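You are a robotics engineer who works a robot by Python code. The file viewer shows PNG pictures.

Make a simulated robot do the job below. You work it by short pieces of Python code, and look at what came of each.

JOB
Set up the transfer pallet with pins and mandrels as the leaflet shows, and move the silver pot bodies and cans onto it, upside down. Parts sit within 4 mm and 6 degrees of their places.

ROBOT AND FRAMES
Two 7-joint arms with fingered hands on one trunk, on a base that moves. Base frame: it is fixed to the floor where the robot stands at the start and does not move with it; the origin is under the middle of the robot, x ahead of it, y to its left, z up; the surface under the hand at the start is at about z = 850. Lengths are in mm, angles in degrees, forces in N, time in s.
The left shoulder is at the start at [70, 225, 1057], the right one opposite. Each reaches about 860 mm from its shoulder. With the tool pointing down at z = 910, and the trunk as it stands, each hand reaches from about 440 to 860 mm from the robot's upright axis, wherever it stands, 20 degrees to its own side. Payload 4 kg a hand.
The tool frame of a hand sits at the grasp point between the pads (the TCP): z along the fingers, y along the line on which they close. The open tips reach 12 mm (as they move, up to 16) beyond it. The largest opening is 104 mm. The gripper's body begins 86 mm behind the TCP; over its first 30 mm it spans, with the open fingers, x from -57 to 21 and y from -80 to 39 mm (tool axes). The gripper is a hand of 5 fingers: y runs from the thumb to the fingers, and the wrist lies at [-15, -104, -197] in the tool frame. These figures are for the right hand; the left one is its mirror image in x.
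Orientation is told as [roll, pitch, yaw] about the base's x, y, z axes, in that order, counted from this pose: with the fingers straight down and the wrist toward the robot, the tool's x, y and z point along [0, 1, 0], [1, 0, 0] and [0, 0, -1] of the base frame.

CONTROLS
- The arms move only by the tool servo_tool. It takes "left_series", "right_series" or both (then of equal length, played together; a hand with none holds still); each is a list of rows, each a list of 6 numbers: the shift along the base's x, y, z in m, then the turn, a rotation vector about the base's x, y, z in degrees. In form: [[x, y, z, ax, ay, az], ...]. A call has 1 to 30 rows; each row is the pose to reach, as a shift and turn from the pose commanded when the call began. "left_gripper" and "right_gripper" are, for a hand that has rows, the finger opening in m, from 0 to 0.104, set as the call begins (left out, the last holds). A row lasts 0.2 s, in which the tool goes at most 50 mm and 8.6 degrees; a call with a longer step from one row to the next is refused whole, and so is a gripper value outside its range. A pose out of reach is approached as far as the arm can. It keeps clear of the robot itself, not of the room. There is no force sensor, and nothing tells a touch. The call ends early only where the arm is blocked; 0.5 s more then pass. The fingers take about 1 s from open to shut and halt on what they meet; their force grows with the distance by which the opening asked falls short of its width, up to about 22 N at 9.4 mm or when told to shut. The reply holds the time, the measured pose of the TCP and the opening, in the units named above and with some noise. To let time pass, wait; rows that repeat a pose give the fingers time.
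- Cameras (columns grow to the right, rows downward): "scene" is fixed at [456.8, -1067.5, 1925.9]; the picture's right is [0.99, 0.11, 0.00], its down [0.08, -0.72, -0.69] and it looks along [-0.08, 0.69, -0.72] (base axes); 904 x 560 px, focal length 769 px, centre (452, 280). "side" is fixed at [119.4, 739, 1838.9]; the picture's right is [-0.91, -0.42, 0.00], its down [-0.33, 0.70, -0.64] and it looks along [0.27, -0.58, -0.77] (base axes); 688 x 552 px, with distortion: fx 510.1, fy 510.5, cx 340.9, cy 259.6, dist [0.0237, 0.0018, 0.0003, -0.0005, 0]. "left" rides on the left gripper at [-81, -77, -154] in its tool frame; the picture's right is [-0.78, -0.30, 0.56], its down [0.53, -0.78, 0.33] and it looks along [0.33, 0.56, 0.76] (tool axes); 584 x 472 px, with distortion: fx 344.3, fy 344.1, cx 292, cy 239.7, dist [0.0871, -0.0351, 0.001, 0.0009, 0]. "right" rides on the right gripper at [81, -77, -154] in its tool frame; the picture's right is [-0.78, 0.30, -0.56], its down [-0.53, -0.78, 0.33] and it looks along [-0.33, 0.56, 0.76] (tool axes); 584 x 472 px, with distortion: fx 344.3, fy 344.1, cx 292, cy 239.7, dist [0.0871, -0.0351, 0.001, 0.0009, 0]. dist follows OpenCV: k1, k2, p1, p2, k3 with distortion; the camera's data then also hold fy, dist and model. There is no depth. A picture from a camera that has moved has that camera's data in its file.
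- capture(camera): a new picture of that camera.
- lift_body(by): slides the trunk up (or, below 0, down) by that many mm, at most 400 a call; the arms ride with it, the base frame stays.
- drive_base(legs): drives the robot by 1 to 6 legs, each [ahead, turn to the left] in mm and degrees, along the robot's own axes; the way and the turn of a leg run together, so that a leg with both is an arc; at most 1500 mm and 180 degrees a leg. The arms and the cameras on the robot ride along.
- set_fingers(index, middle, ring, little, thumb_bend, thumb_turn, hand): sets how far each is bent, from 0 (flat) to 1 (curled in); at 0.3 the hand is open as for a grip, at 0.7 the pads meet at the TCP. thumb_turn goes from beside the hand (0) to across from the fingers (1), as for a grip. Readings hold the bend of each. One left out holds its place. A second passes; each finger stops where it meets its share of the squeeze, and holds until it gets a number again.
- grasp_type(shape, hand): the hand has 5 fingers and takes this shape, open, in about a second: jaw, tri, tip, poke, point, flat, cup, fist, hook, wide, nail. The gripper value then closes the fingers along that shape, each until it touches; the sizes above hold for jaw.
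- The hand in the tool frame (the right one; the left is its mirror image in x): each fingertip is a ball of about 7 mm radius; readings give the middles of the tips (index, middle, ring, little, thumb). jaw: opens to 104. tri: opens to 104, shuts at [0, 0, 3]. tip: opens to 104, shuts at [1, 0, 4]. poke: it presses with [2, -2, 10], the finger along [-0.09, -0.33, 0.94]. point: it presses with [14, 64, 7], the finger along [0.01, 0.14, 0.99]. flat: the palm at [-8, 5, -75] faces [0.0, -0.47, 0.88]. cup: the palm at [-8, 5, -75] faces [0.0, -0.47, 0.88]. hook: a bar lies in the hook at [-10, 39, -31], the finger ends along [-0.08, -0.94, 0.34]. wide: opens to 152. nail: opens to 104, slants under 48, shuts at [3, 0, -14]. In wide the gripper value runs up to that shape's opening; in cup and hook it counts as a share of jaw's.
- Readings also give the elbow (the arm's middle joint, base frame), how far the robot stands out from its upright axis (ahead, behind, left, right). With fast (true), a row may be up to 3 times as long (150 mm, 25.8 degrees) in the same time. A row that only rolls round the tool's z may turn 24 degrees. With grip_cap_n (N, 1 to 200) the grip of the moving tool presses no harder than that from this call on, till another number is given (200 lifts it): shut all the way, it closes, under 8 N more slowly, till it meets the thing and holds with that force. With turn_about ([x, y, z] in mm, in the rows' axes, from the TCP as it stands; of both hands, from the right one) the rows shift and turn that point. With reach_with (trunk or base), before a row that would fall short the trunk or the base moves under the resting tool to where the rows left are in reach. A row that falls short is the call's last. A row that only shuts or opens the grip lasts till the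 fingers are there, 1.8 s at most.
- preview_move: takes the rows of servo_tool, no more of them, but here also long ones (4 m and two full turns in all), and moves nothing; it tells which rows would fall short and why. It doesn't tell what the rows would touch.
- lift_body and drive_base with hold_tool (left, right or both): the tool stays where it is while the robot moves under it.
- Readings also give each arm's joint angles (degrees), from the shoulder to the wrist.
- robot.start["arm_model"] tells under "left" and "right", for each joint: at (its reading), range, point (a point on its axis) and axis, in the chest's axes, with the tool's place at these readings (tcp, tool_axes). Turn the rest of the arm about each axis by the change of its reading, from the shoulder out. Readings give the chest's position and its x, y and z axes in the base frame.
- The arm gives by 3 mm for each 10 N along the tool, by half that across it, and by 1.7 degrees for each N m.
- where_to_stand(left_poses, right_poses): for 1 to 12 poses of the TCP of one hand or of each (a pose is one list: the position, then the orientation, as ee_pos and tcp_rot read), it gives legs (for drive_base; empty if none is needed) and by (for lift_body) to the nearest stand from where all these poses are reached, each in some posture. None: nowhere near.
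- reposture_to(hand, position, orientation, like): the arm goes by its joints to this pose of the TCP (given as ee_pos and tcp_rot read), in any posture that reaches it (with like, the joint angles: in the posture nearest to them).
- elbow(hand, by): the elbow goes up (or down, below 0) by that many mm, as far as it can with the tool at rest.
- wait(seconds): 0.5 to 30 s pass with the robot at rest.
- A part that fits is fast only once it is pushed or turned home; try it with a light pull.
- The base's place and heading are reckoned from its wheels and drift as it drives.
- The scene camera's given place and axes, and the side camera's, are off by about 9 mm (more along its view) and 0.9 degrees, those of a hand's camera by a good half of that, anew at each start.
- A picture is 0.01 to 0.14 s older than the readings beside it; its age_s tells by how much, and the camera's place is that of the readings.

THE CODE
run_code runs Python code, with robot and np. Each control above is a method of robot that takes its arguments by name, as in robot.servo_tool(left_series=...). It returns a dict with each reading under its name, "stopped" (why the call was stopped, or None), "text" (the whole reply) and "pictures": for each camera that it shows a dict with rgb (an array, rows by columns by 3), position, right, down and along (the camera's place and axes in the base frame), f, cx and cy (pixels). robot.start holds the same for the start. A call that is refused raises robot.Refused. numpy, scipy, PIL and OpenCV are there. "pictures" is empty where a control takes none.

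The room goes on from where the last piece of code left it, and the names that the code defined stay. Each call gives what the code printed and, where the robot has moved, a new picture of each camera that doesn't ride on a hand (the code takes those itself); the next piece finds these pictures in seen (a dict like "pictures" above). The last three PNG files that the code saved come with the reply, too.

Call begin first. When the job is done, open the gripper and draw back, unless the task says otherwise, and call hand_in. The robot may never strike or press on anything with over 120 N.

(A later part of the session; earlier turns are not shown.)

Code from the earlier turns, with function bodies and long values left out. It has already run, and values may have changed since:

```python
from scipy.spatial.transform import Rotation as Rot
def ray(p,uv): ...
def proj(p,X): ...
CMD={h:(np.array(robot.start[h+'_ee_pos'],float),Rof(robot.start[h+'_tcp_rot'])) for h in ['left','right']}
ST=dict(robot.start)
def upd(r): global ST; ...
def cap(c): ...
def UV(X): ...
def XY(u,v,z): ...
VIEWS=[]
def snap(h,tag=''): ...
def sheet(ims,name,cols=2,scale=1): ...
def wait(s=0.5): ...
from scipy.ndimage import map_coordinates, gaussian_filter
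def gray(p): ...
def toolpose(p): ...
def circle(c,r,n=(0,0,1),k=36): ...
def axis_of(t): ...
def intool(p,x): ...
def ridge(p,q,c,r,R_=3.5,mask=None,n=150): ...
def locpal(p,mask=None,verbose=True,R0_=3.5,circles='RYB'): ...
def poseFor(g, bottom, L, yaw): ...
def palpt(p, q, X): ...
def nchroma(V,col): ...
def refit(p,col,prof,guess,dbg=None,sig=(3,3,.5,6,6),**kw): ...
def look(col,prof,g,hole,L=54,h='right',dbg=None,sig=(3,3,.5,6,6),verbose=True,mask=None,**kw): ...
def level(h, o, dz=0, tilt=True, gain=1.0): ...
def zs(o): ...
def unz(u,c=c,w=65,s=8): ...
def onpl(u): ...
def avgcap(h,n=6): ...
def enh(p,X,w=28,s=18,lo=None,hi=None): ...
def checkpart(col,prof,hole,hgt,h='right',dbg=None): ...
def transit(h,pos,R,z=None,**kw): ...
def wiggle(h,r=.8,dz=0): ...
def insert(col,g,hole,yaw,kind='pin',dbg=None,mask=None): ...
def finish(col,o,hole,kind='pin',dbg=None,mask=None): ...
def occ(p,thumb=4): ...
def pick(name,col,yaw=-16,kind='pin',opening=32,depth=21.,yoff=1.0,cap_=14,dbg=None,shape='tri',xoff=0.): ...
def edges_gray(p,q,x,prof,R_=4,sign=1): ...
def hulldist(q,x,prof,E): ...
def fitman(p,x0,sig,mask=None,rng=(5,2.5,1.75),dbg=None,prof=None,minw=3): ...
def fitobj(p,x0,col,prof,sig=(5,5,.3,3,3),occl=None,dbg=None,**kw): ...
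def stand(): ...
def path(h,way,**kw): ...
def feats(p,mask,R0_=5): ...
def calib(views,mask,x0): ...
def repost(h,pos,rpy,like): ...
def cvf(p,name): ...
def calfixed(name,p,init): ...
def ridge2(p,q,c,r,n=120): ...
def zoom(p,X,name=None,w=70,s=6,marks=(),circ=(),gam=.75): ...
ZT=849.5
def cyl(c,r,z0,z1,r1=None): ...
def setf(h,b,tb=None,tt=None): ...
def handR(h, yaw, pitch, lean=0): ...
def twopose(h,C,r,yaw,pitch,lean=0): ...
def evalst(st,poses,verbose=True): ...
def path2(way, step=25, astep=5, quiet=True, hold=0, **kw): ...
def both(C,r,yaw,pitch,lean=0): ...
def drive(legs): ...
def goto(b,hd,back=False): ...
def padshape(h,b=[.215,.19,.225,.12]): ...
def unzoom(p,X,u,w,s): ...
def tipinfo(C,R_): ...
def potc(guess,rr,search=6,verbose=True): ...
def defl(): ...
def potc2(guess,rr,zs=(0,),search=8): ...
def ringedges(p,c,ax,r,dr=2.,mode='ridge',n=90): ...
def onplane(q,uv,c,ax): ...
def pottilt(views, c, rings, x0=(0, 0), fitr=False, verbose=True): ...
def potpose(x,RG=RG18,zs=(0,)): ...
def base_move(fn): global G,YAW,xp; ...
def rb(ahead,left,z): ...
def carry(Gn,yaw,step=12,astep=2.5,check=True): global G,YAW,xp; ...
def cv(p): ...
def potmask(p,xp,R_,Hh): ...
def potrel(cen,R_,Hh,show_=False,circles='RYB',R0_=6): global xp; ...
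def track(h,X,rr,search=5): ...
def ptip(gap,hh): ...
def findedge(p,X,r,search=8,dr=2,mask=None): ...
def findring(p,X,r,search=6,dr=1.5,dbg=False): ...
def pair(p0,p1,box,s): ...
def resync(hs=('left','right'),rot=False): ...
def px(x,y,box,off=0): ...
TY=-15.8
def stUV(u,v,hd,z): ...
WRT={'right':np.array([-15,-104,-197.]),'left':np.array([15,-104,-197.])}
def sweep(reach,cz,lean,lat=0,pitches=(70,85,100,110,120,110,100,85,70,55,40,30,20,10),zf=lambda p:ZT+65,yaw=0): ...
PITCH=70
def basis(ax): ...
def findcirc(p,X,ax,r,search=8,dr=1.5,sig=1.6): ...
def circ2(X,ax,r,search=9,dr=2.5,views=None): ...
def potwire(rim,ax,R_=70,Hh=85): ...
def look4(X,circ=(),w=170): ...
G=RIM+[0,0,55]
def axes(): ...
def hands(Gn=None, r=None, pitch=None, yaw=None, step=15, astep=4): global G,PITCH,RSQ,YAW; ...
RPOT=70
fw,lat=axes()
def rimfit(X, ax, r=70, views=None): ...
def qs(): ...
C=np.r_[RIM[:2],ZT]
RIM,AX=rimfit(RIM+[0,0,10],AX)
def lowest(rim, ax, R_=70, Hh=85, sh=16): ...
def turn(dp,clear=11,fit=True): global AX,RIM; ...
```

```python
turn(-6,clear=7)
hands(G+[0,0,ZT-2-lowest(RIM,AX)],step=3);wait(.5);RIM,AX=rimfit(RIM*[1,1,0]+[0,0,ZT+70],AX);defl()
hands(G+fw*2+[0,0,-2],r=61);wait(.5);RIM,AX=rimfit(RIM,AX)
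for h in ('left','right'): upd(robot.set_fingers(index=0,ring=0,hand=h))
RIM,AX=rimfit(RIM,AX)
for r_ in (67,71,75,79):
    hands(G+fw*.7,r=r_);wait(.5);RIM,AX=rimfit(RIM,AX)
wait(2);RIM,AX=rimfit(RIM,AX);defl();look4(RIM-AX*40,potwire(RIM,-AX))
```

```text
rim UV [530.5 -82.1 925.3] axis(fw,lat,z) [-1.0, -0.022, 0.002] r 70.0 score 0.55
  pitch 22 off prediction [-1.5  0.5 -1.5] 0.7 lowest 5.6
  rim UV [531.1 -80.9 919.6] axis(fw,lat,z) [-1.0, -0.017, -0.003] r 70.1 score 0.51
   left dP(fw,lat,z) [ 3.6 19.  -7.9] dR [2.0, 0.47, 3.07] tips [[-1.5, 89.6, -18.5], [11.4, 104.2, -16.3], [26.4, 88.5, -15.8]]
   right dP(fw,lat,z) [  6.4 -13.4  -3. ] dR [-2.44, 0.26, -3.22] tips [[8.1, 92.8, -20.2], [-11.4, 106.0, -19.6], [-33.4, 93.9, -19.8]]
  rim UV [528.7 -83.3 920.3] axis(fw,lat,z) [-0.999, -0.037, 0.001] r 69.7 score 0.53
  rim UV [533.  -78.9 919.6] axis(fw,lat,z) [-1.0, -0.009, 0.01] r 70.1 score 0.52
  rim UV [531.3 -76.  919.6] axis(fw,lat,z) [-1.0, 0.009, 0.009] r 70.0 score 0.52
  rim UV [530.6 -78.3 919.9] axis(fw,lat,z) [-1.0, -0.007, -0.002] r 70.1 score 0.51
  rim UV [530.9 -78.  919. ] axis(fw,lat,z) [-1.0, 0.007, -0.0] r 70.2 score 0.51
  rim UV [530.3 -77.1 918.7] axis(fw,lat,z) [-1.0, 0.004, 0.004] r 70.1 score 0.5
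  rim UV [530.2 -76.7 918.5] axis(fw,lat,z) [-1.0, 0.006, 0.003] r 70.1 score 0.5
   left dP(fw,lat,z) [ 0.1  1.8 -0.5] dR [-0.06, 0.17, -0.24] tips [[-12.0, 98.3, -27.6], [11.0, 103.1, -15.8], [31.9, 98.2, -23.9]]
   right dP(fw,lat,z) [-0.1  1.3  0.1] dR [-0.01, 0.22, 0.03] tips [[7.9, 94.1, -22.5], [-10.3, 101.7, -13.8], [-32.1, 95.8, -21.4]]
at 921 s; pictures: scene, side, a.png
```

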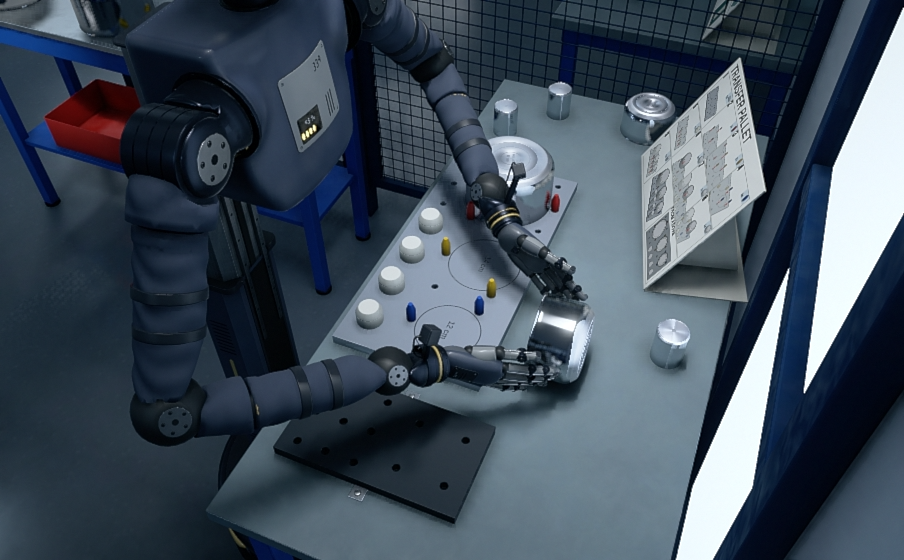

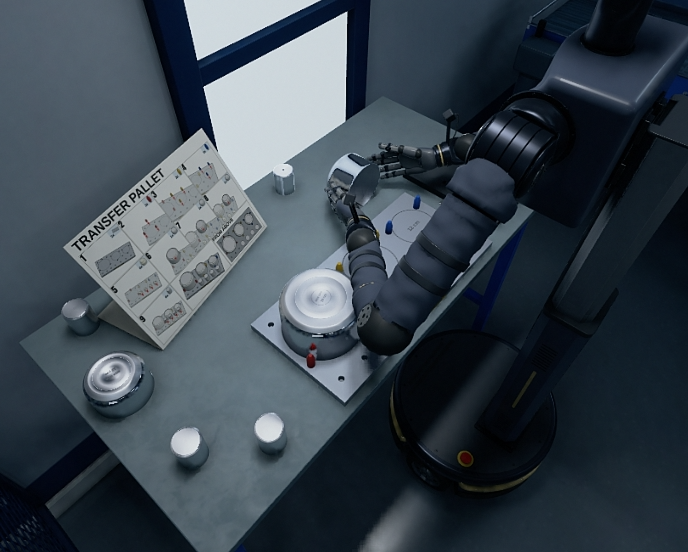

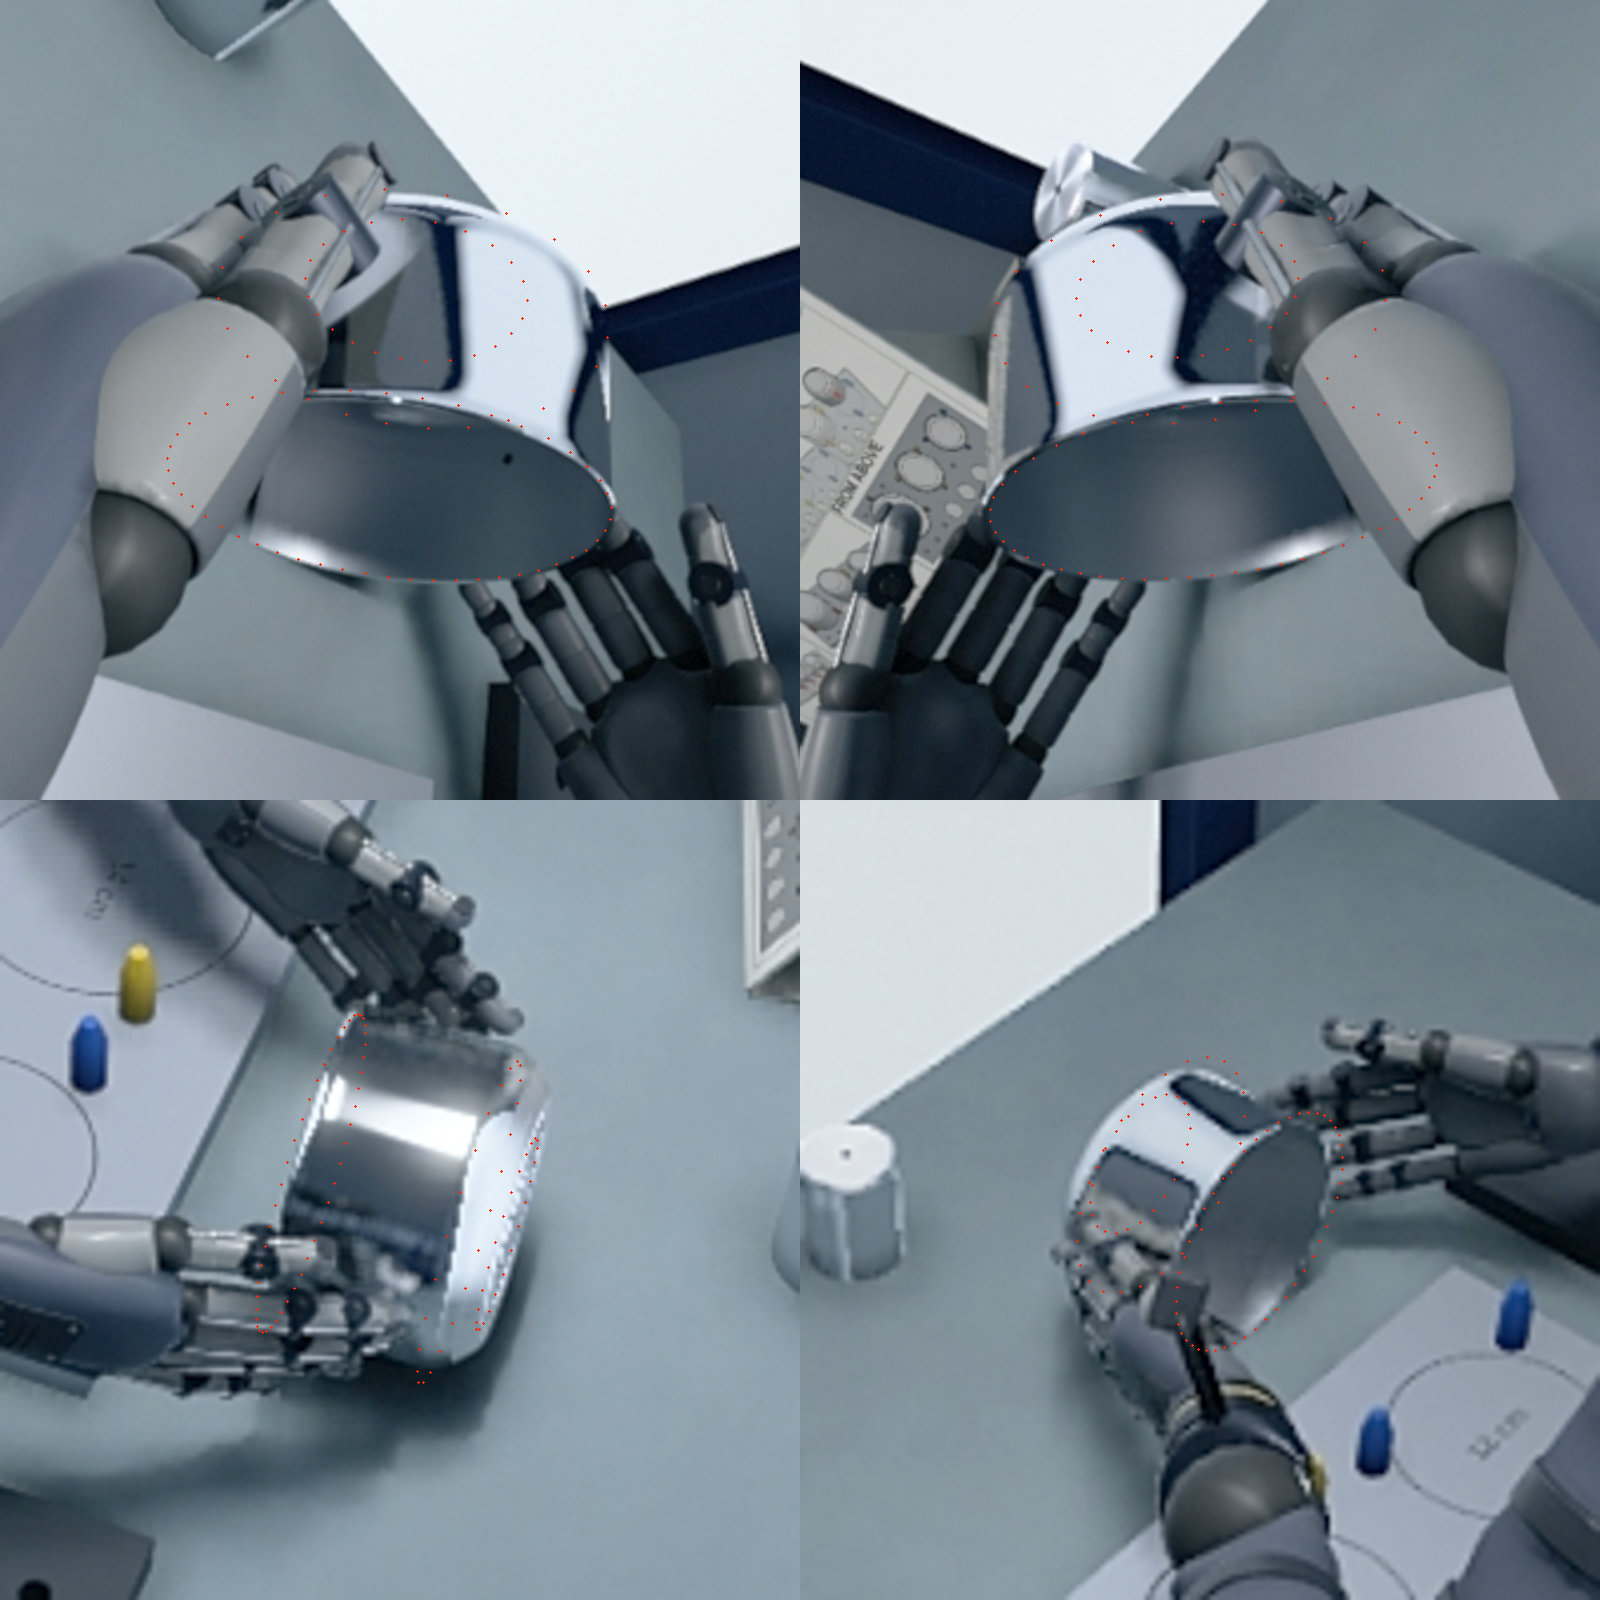

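```python
qs()
for h in ('left','right'): upd(robot.grasp_type(shape='flat',hand=h))
wait(2);RIM,AX=rimfit(RIM,AX)
Cc=RIM-AX*41;Cc[2]=ZT+70
hands(Cc+[0,0,4],87);wait(1);RIM,AX=rimfit(RIM,AX)
hands(Cc+[0,0,8],88,60);wait(.5);RIM,AX=rimfit(RIM,AX);qs()
Cc=RIM-AX*41;Cc[2]=ZT+70
hands(Cc+[0,0,-3],88,122);wait(.5);qs();defl()
a,b=snap('left'),snap('right');look4(Cc,potwire(RIM,-AX))
```

```text
p 22 L [6.3, 46.1, -52.1, 103.0, -118.1, -3.6, -101.8] R [4.1, 36.6, -49.0, 102.9, -7.6, -4.4, 140.7] elb z 1123.2 1088.1 chest 1359.0
  rim UV [530.  -76.1 919.7] axis(fw,lat,z) [-1.0, 0.003, 0.009] r 69.9 score 0.5
  rim UV [529.8 -76.9 919. ] axis(fw,lat,z) [-1.0, 0.003, 0.001] r 70.0 score 0.54
  rim UV [520.8 -70.7 892.9] axis(fw,lat,z) [-0.994, -0.005, 0.108] r 69.8 score 0.44
  p 60 L [12.5, 41.1, -31.9, 109.5, -112.8, 51.0, -73.7] R [48.2, 49.0, -81.9, 110.0, 54.0, -26.5, 142.3] elb z 1113.7 1207.0 chest 1360.0
  p 122 L [51.9, 17.9, -42.6, 42.2, -87.9, 99.2, -64.5] R [62.5, 18.3, -78.4, 44.0, 122.2, -82.1, 116.8] elb z 1175.6 1213.4 chest 1359.9
   left dP(fw,lat,z) [-0.2  0.  -2.1] dR [0.02, 0.09, 0.03] tips [[-10.8, 92.6, -20.3], [10.7, 106.2, -18.6], [31.9, 98.2, -23.9]]
   right dP(fw,lat,z) [-2.  -0.9 -0.8] dR [0.19, -0.08, 0.21] tips [[11.3, 95.6, -23.5], [-11.5, 106.2, -20.0], [-32.6, 93.2, -19.3]]
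at 934 s; pictures: scene, side, a.png
```

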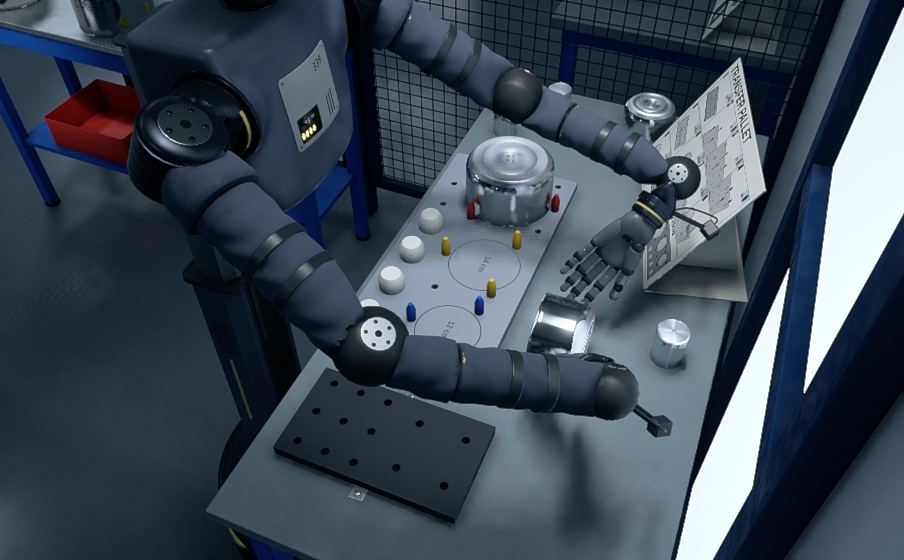

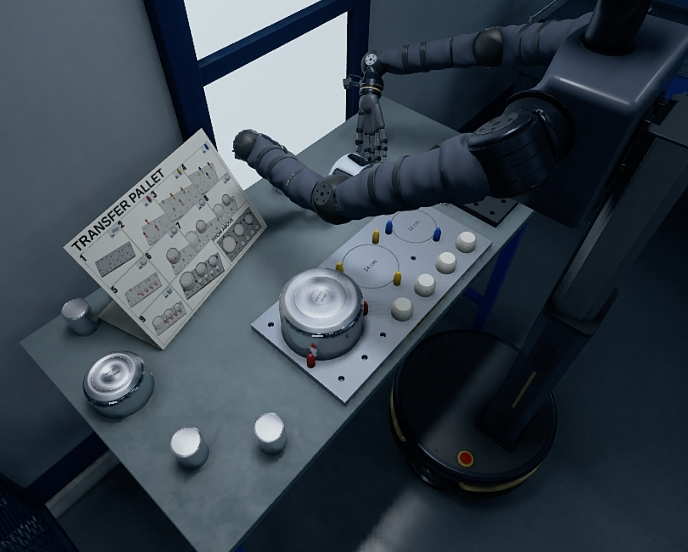

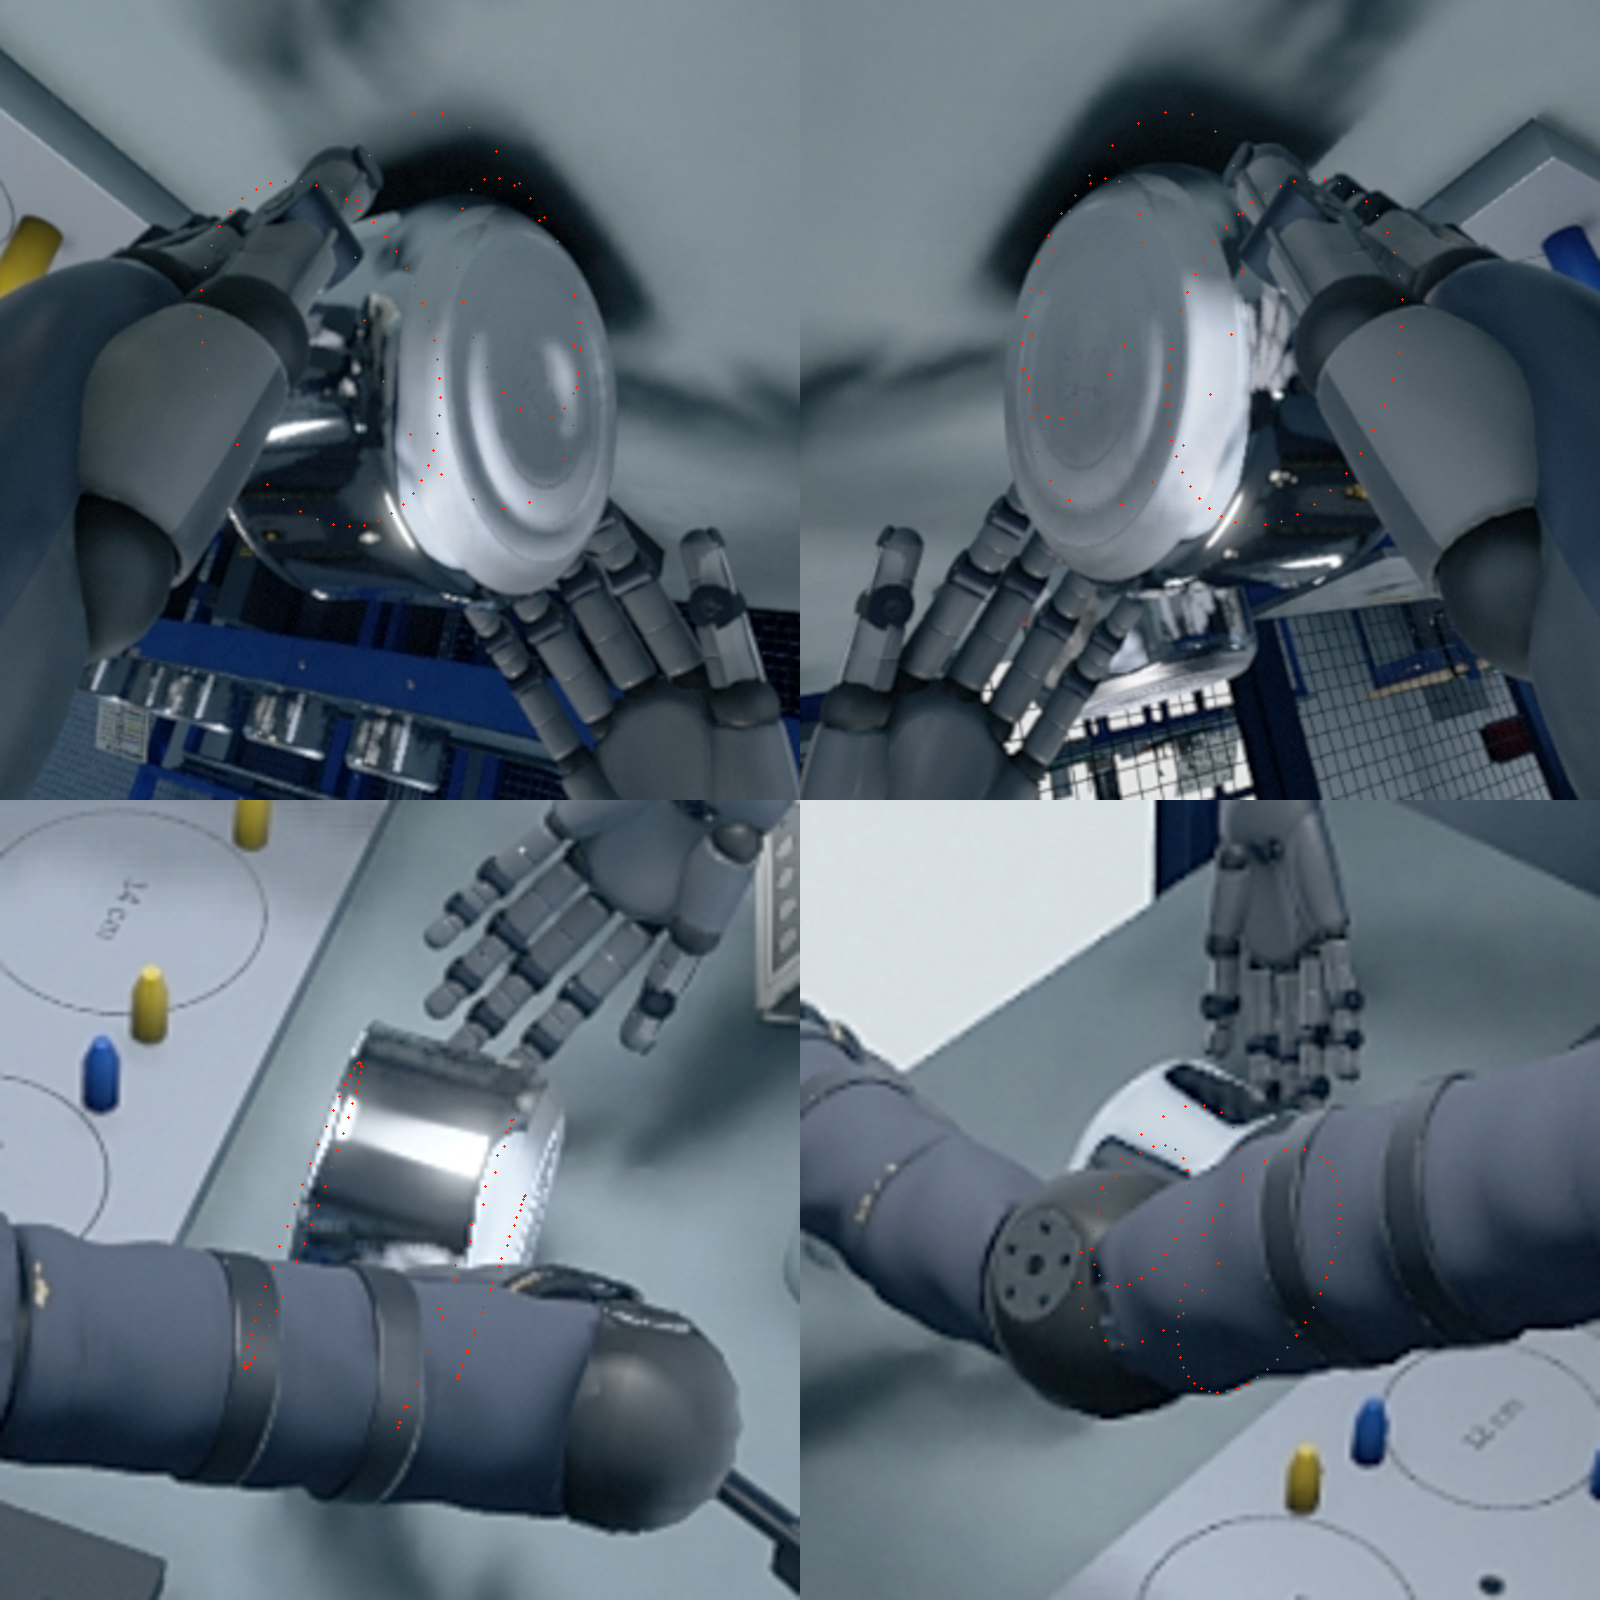

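```python
import cv2
from scipy.optimize import minimize
def hullpts(q,rim,ax,R_,Hh,sh,n=140):
    # ax: base -> rim ; outline of the pot in the picture
    b1,b2,ax=basis(ax);a=np.linspace(0,2*np.pi,120,endpoint=False);ring=np.cos(a)[:,None]*b1+np.sin(a)[:,None]*b2
    prof=[(R_,0)]+[(R_-sh+sh*np.cos(t),Hh-sh+sh*np.sin(t)) for t in np.linspace(0,np.pi/2,7)]
    P=np.concatenate([rim-ax*s+ring*r for r,s in prof]);uv=proj(q,P).astype(np.float32)
    h=cv2.convexHull(uv)[:,0].astype(float);h=np.r_[h,h[:1]];d=np.r_[0,np.cumsum(np.linalg.norm(np.diff(h,axis=0),axis=1))];t=np.linspace(0,d[-1],n,endpoint=False)
    return np.c_[np.interp(t,d,h[:,0]),np.interp(t,d,h[:,1])]
def escore(J,uv,k=8):
    tg=np.roll(uv,-1,0)-np.roll(uv,1,0);tg/=np.linalg.norm(tg,axis=1)[:,None]+1e-9;c,s_=tg[:,1],-tg[:,0]
    xx,yy,xy=[map_coordinates(j,[uv[:,1],uv[:,0]],order=1) for j in J]
    rad=np.sqrt(np.clip(xx*c*c+yy*s_*s_+2*xy*c*s_,0,None));tan=np.sqrt(np.clip(xx*s_*s_+yy*c*c-2*xy*c*s_,0,None))
    return np.tanh(np.clip(rad-1.5*tan,0,None)/k).mean()
def potfit(rim,ax,views=None,R_=70,Hh=85.5,sh=16,rr=41.4,sched=((2,2),(1.2,1.2),(.7,.5)),verbose=True):
    vs=views or [snap('left'),snap('right')];e1,e2,ax=basis(ax);c0=rim-ax*Hh*.7;t=np.zeros(5)
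    def pose(t):
        n=ax+e1*t[3]/50+e2*t[4]/50;n/=np.linalg.norm(n);return c0+t[:3]+n*Hh*.7,n
    def score(t,Js):
        r_,n=pose(t);tot=0
        for q,J in Js:
            tot+=escore(J,hullpts(q,r_,n,R_,Hh,sh),4)
            if (q['position']-(r_-n*Hh))@n<-20: tot+=.6*escore(J,proj(q,circle(r_-n*Hh,rr,n,80)),4)
            if (q['position']-r_)@n>10: tot+=.6*escore(J,proj(q,circle(r_,R_,n,100)),4)
        return -tot/len(Js)
    for sg,st_ in sched:
        Js=[]
        for v in vs:
            P=gray(v).astype(float);Gx=gaussian_filter(P,.7,order=(0,1));Gy=gaussian_filter(P,.7,order=(1,0));Js.append((cv(v),[gaussian_filter(j,sg) for j in (Gx*Gx,Gy*Gy,Gx*Gy)]))
        o=minimize(score,t,args=(Js,),method='Nelder-Mead',options=dict(initial_simplex=t+np.r_[np.zeros((1,5)),np.eye(5)*st_],maxfev=400,xatol=.08,fatol=2e-4));t=o.x
    r_,n=pose(t);f,l=axes()
    if verbose: print('  pot rim UV',UV(r_),'axis(fw,lat,z)',np.round([n@f,n@l,n[2]],3).tolist(),'score',round(-o.fun,2))
    return r_,n
def showfit(rim,ax,R_=70,Hh=85.5,sh=16,rr=41.4,vs=None,extra=True,w=170):
    vs=vs or VIEWS[-2:];ims=[]
    for v in vs:
        q=cv(v);uv=hullpts(q,rim,ax,R_,Hh,sh,90);d=np.linalg.norm(rim-q['position'])
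        pts=np.array([q['position']+ray(q,u)*d for u in uv]) if np.ndim(ray(q,uv[0]))==1 else None
        ims.append(zoom(v,rim-ax*Hh/2,w=w,s=400/w,circ=[pts,circle(rim-ax*Hh,rr,ax,30)]))
    if extra: ims+=[zoom(cap('scene'),rim,w=100,s=4),zoom(cap('side'),rim,w=80,s=5)]
    sheet(ims,'a.png')
RIM=XY(529.8,-76.9,919.3);AX=-fw.copy()
print(ray(cv(VIEWS[-1]),np.array([100,100.])))
RIM,AX=potfit(RIM,AX,views=VIEWS[-2:]);showfit(RIM,AX)
```

```text
[[ 0.   0.7 -0.7]]
  pot rim UV [524.7 -77.9 916.1] axis(fw,lat,z) [-0.998, 0.038, -0.042] score 0.66
Traceback (most recent call last):
  File "code120", line 44, in <module>
    RIM,AX=potfit(RIM,AX,views=VIEWS[-2:]);showfit(RIM,AX)
                                           ~~~~~~~^^^^^^^^
  File "code120", line 39, in showfit
    ims.append(zoom(v,rim-ax*Hh/2,w=w,s=400/w,circ=[pts,circle(rim-ax*Hh,rr,ax,30)]))
               ~~~~^^^^^^^^^^^^^^^^^^^^^^^^^^^^^^^^^^^^^^^^^^^^^^^^^^^^^^^^^^^^^^^^^
  File "code56", line 15, in zoom
    for u in T(proj(q,pts)): cv2.circle(im,(int(round(u[0])),int(round(u[1]))),1,(255,40,0),-1)
               ~~~~^^^^^^^
  File "code2", line 23, in proj
    K,D=KD(p); X2=np.array(X,float).reshape(-1,3)
                  ~~~~~~~~~~~~~~~~~~~~~~~~~^^^^^^
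ValueError: cannot reshape array of size 1 into shape (3)
at 934 s; pictures: none, as the robot has not moved
```

```python
def showfit(rim,ax,R_=70,Hh=85.5,sh=16,rr=41.4,vs=None,extra=True,w=170):
    vs=vs or VIEWS[-2:];ims=[]
    for v in vs:
        q=cv(v);uv=hullpts(q,rim,ax,R_,Hh,sh,90);d=np.linalg.norm(rim-q['position'])
        pts=np.array([q['position']+ray(q,u).reshape(3)*d for u in uv])
        ims.append(zoom(v,rim-ax*Hh/2,w=w,s=400/w,circ=[pts,circle(rim-ax*Hh,rr,ax,30)]))
    if extra: ims+=[zoom(cap('scene'),rim,w=100,s=4),zoom(cap('side'),rim,w=80,s=5)]
    sheet(ims,'a.png')
showfit(RIM,AX,extra=False,w=130)
import shutil;shutil.copy('a.png','b.png')
showfit(XY(529.8,-76.9,919.3),-fw,extra=False,w=130)
```

```text
at 934 s; pictures: b.png, a.png
```

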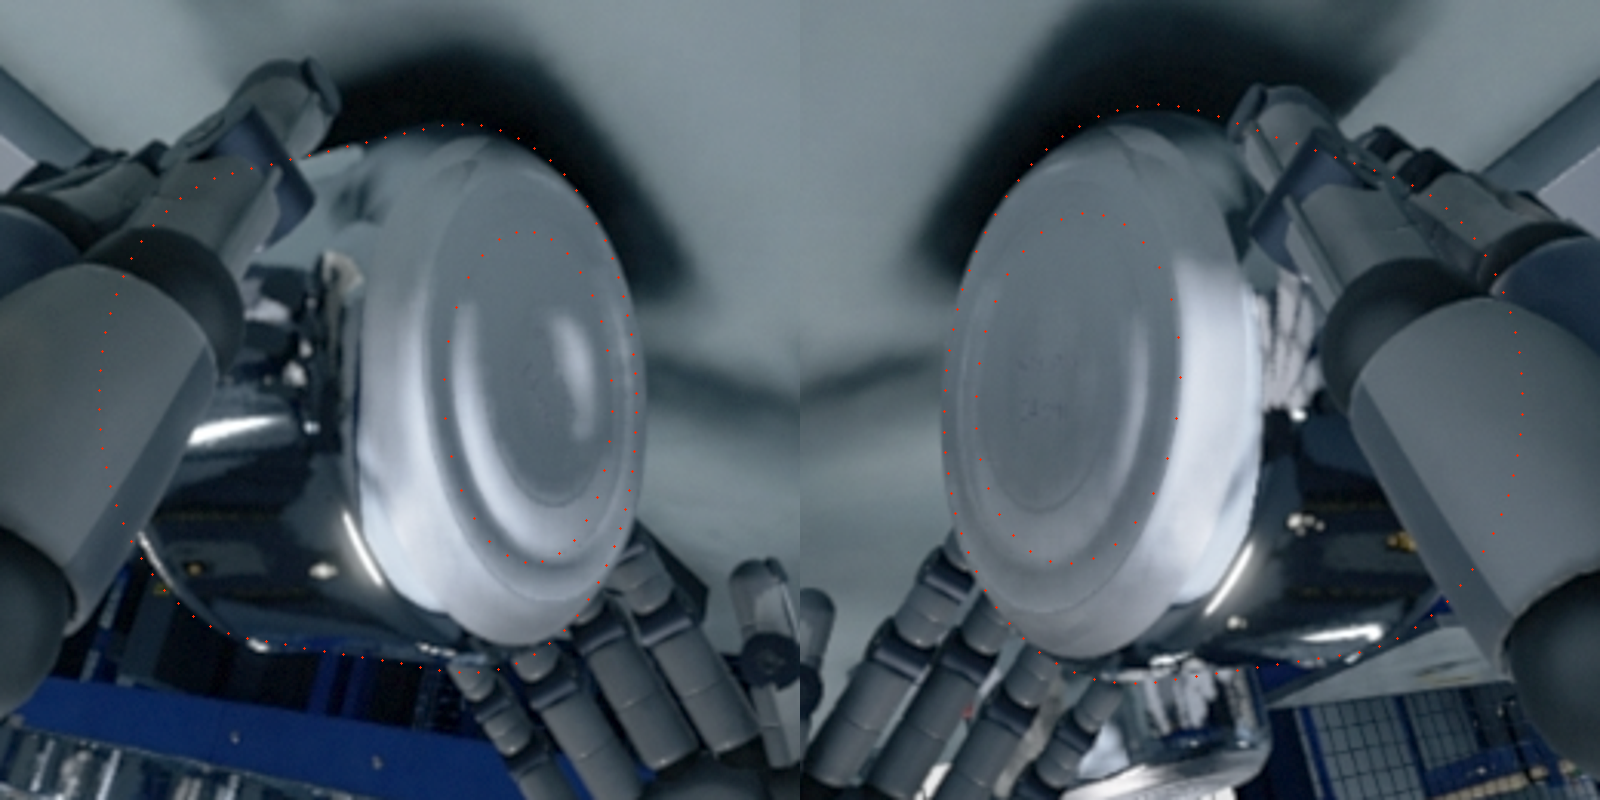

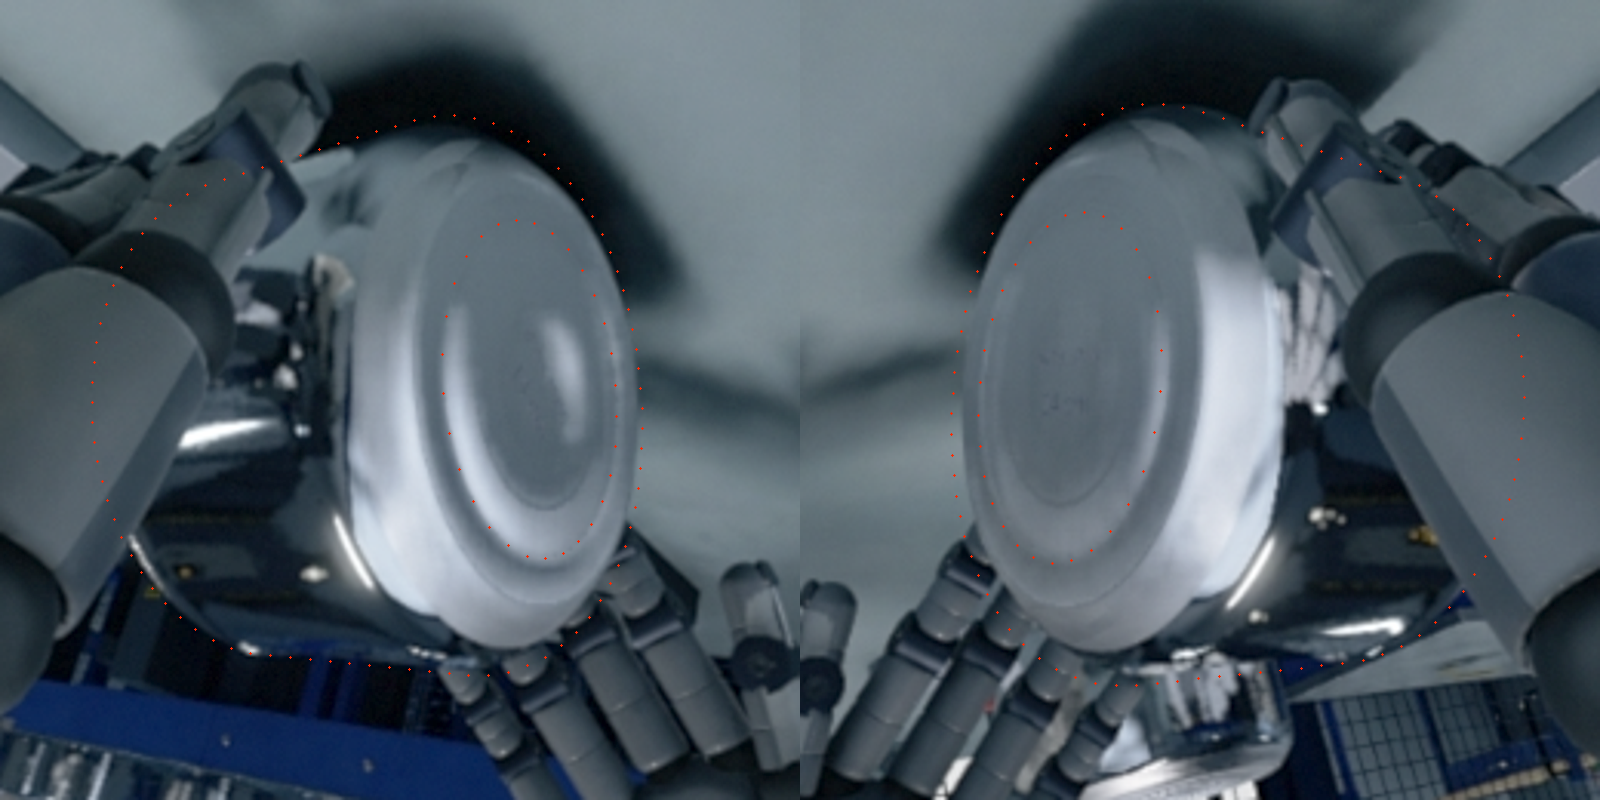

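```python
RIM=XY(529.8,-76.9,919.3);AX=-fw.copy()
for sh in (19,21,23): potfit(RIM,AX,views=VIEWS[-2:],sh=sh,sched=((1.2,1.),(.7,.5)))
SH=21
def tipsrel(rim,ax):
    for h in ('left','right'):
        p=cap(h);p['hand']=h;P,Rt=toolpose(p);T=P+np.array(ST[h+'_fingertips'])[:4]@Rt.T-rim;s=-T@ax;rad=T+s[:,None]*ax
        f,l=axes();o=np.cross(l,ax)
        print('  ',h,'gap',np.linalg.norm(rad,axis=1)-RPOT-7,'from rim',s,'across',rad@o,'bend',ST[h+'_bend'][:3])
Cc=RIM-AX*39;Cc[2]=ZT+66
hands(Cc,78);wait(.5);tipsrel(RIM,AX)
hands(r=66);wait(.5)
for h in ('left','right'): upd(robot.set_fingers(index=.3,ring=.3,hand=h))
RIM,AX=potfit(RIM,AX,sh=SH);tipsrel(RIM,AX)
hands(r=51);wait(.5);RIM,AX=potfit(RIM,AX,sh=SH);tipsrel(RIM,AX);defl()
hands(G+[0,0,12]);wait(.5);RIM,AX=potfit(RIM+[0,0,10],AX,sh=SH);defl()
showfit(RIM,AX,sh=SH,w=150)
```

```text
pot rim UV [528.3 -77.9 918.2] axis(fw,lat,z) [-1.0, 0.012, -0.004] score 0.69
  pot rim UV [528.2 -78.3 917.6] axis(fw,lat,z) [-1.0, 0.001, -0.012] score 0.74
  pot rim UV [529.  -77.9 917.1] axis(fw,lat,z) [-1.0, 0.007, -0.022] score 0.78
   left gap [ 4.1  4.8  9.3 27.9] from rim [62.7 37.2 24.  17.8] across [-6.4 -6.5 12.2 45.7] bend [0.02, 0.0, 0.0]
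   right gap [ 7.6  5.8  4.3 27.6] from rim [60.9 35.7 24.5 15.6] across [-8.7 -5.9 16.  44.1] bend [0.0, 0.0, 0.02]
  pot rim UV [535.3 -84.5 920.5] axis(fw,lat,z) [-0.988, 0.153, -0.008] score 0.72
   left gap [ 2.8 11.2 -1.2 32.7] from rim [51.6 20.3 16.5 -2.5] across [ 1.4 -4.8 26.9 44.6] bend [0.16, 0.02, 0.18]
   right gap [-7.7 -6.6 -5.6 15.9] from rim [66.9 42.1 31.  24.5] across [-11.4  -8.1  12.   42.3] bend [0.0, 0.0, 0.01]
  pot rim UV [531.5 -87.5 918.6] axis(fw,lat,z) [-0.997, 0.071, -0.022] score 0.76
   left gap [-1.7  8.7  0.5 33.8] from rim [60.9 31.  24.2 10.4] across [ 4.7 -0.  30.1 50.6] bend [0.14, 0.02, 0.16]
   right gap [-2.3 -4.1 -3.5 11.4] from rim [61.4 37.1 24.6 20.2] across [-12.4 -10.7  10.4  43.1] bend [0.0, 0.0, 0.0]
   left dP(fw,lat,z) [-0.8 17.2 -0.4] dR [3.53, 0.56, -1.96] tips [[-10.9, 79.3, -8.1], [10.5, 101.9, -15.6], [33.9, 78.5, -7.3]]
   right dP(fw,lat,z) [ -2.5 -16.5  -5.4] dR [-3.75, 0.09, 2.19] tips [[10.0, 99.7, -30.8], [-11.1, 110.4, -24.8], [-33.2, 99.9, -27.3]]
  pot rim UV [533.7 -85.2 925.1] axis(fw,lat,z) [-0.99, 0.109, -0.088] score 0.72
   left dP(fw,lat,z) [-1.  16.1 -4. ] dR [3.43, 0.46, -1.92] tips [[-11.8, 81.2, -11.7], [10.5, 101.9, -15.6], [34.0, 79.0, -7.0]]
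   right dP(fw,lat,z) [ -0.6 -14.5  -7.1] dR [-3.42, -0.26, 2.2] tips [[11.5, 99.3, -30.2], [-10.0, 111.1, -25.8], [-31.9, 100.0, -28.2]]
at 944 s; pictures: scene, side, a.png
```

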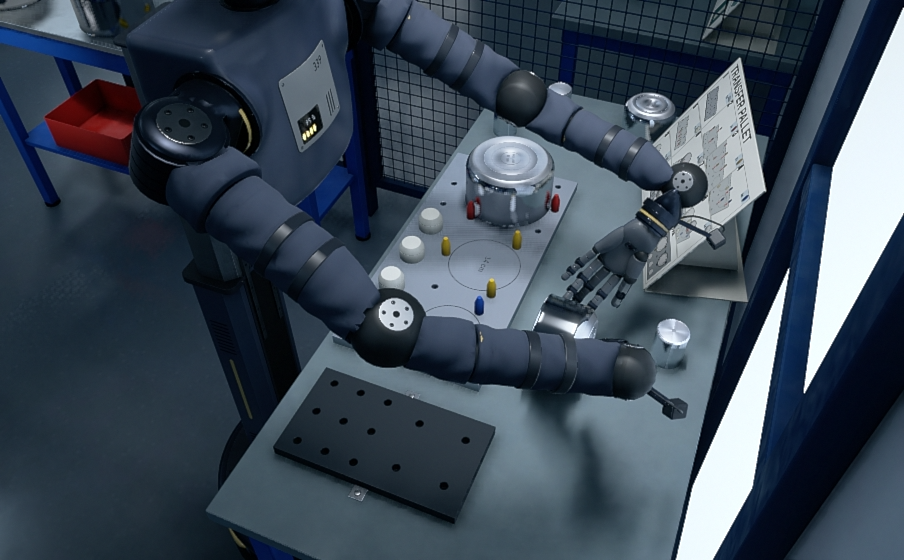

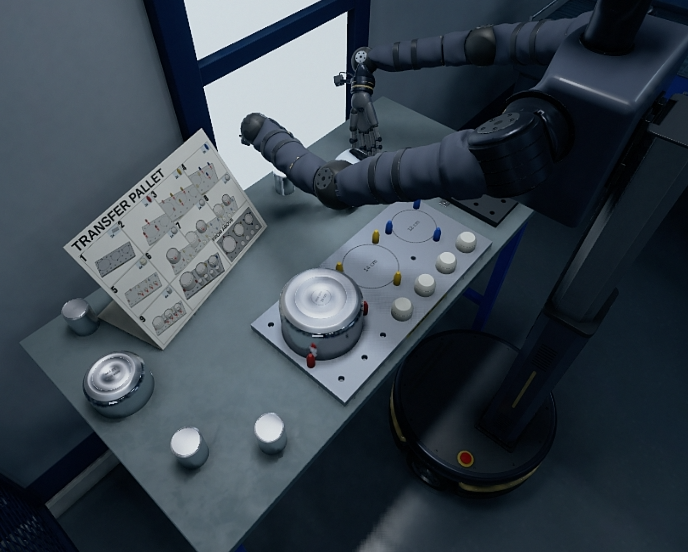

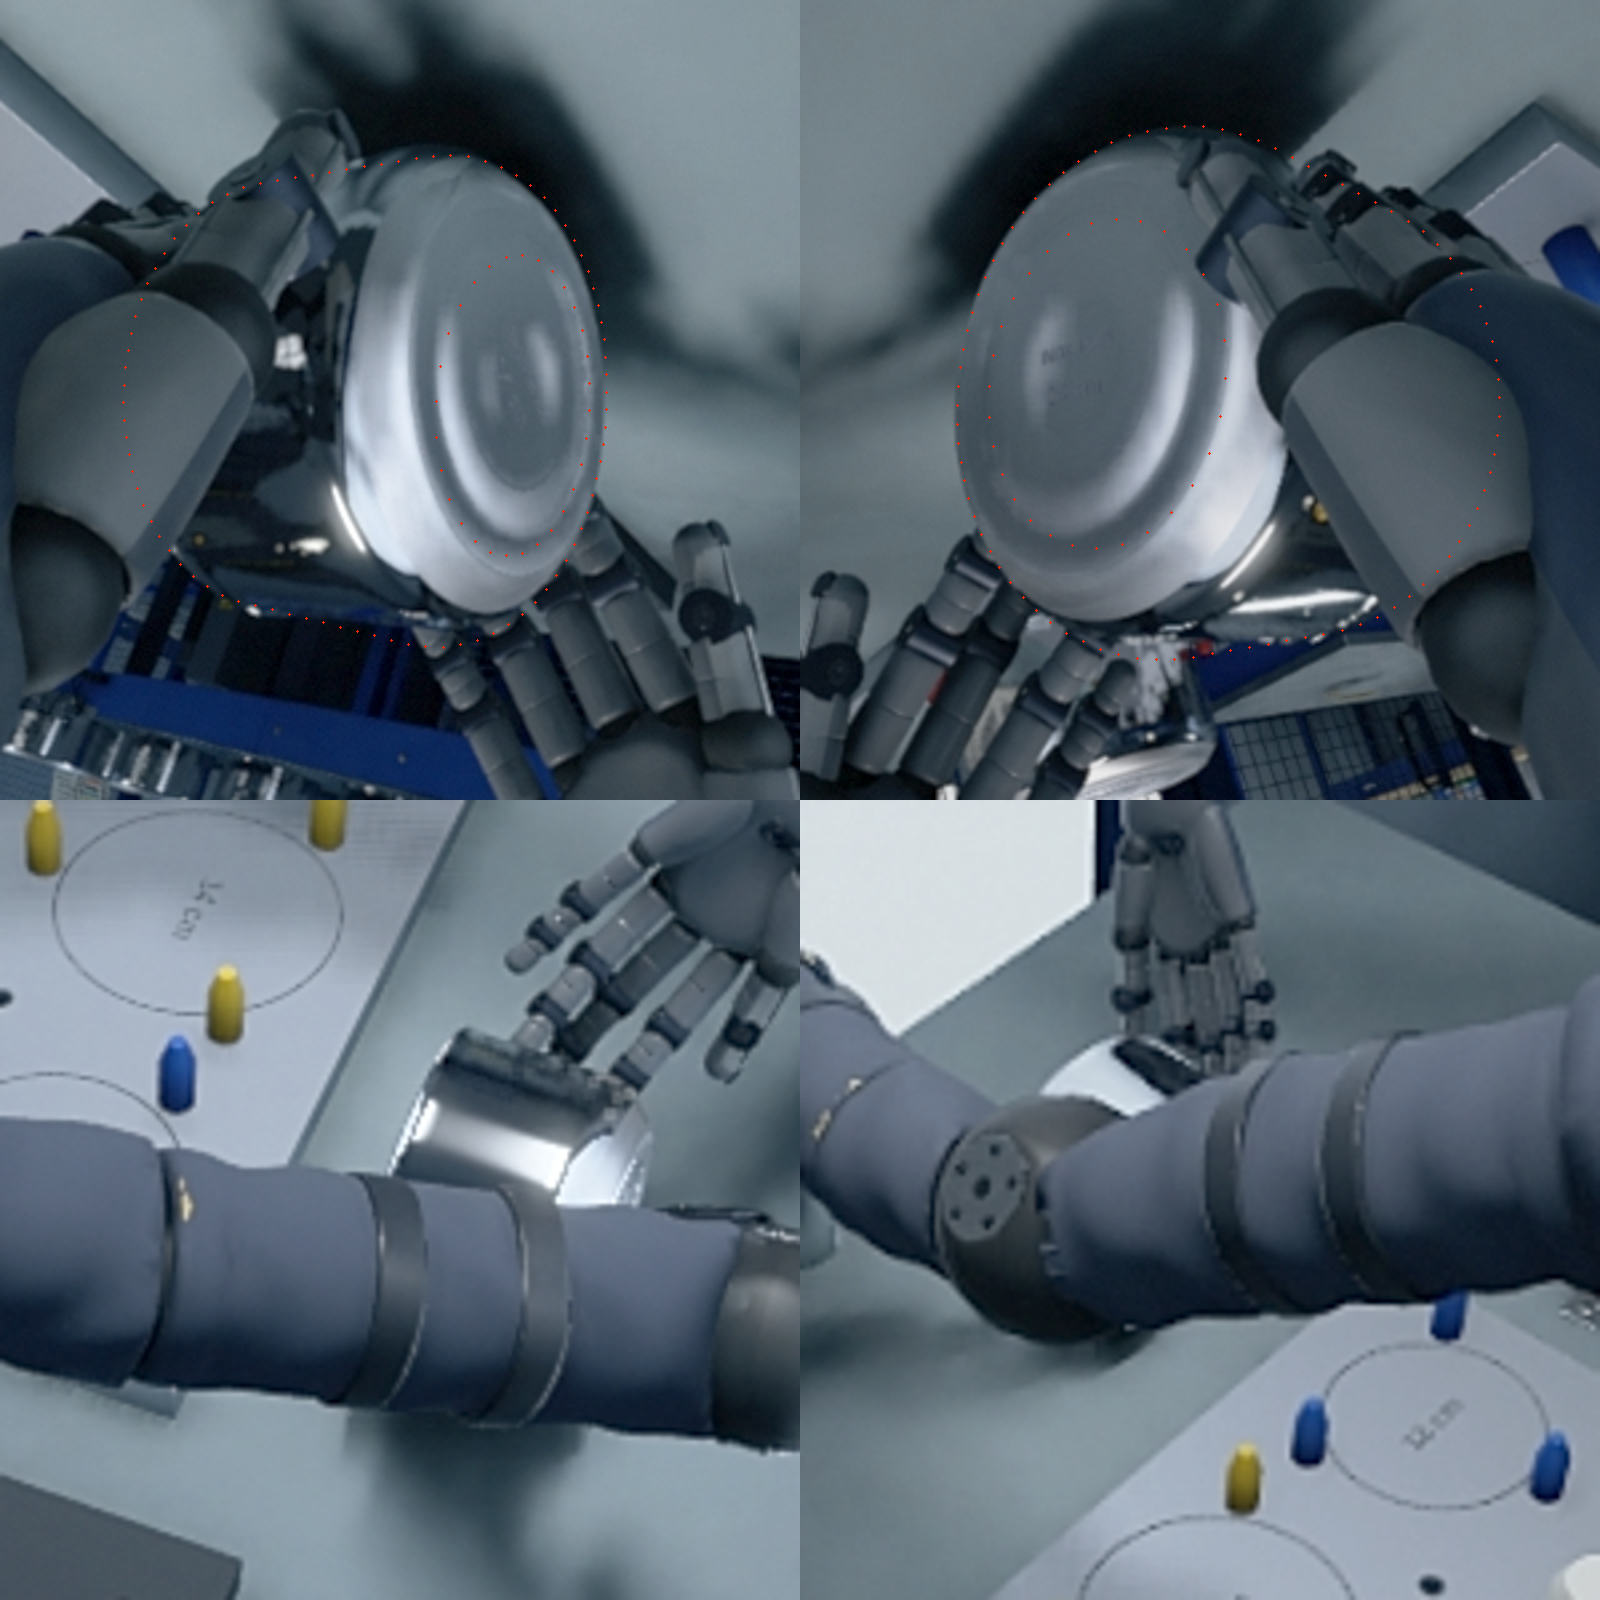

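```python
hands(G-[0,0,12],step=4);hands(r=62);wait(.5)
for h in ('right','left'): upd(robot.set_fingers(index=0,middle=0,ring=0,hand=h))
hands(r=80);
for h in ('left','right'): upd(robot.grasp_type(shape='flat',hand=h))
hands(r=88);wait(1.5)
RIM,AX=potfit(XY(530,-80,919),-fw,sh=23)
for h in ('left','right'): upd(robot.set_fingers(index=.03,middle=0,ring=.06,hand=h))
RIM,AX=potfit(RIM,AX,sh=23);tipsrel(RIM,AX);showfit(RIM,AX,sh=23,w=150)
```

```text
pot rim UV [534.1 -75.8 916.7] axis(fw,lat,z) [-0.996, 0.084, -0.041] score 0.7
  pot rim UV [534.  -74.3 918.1] axis(fw,lat,z) [-0.994, 0.104, -0.028] score 0.72
   left gap [17.2 15.2 12.1 35.6] from rim [46.7 23.1 13.1  2.8] across [-7.  -6.6 18.5 46.3] bend [0.03, 0.0, 0.06]
   right gap [11.5 14.1 12.  37.9] from rim [67.7 42.4 32.2 25. ] across [-7.5 -5.8 17.9 44.6] bend [0.03, 0.0, 0.06]
at 957 s; pictures: scene, side, a.png
```

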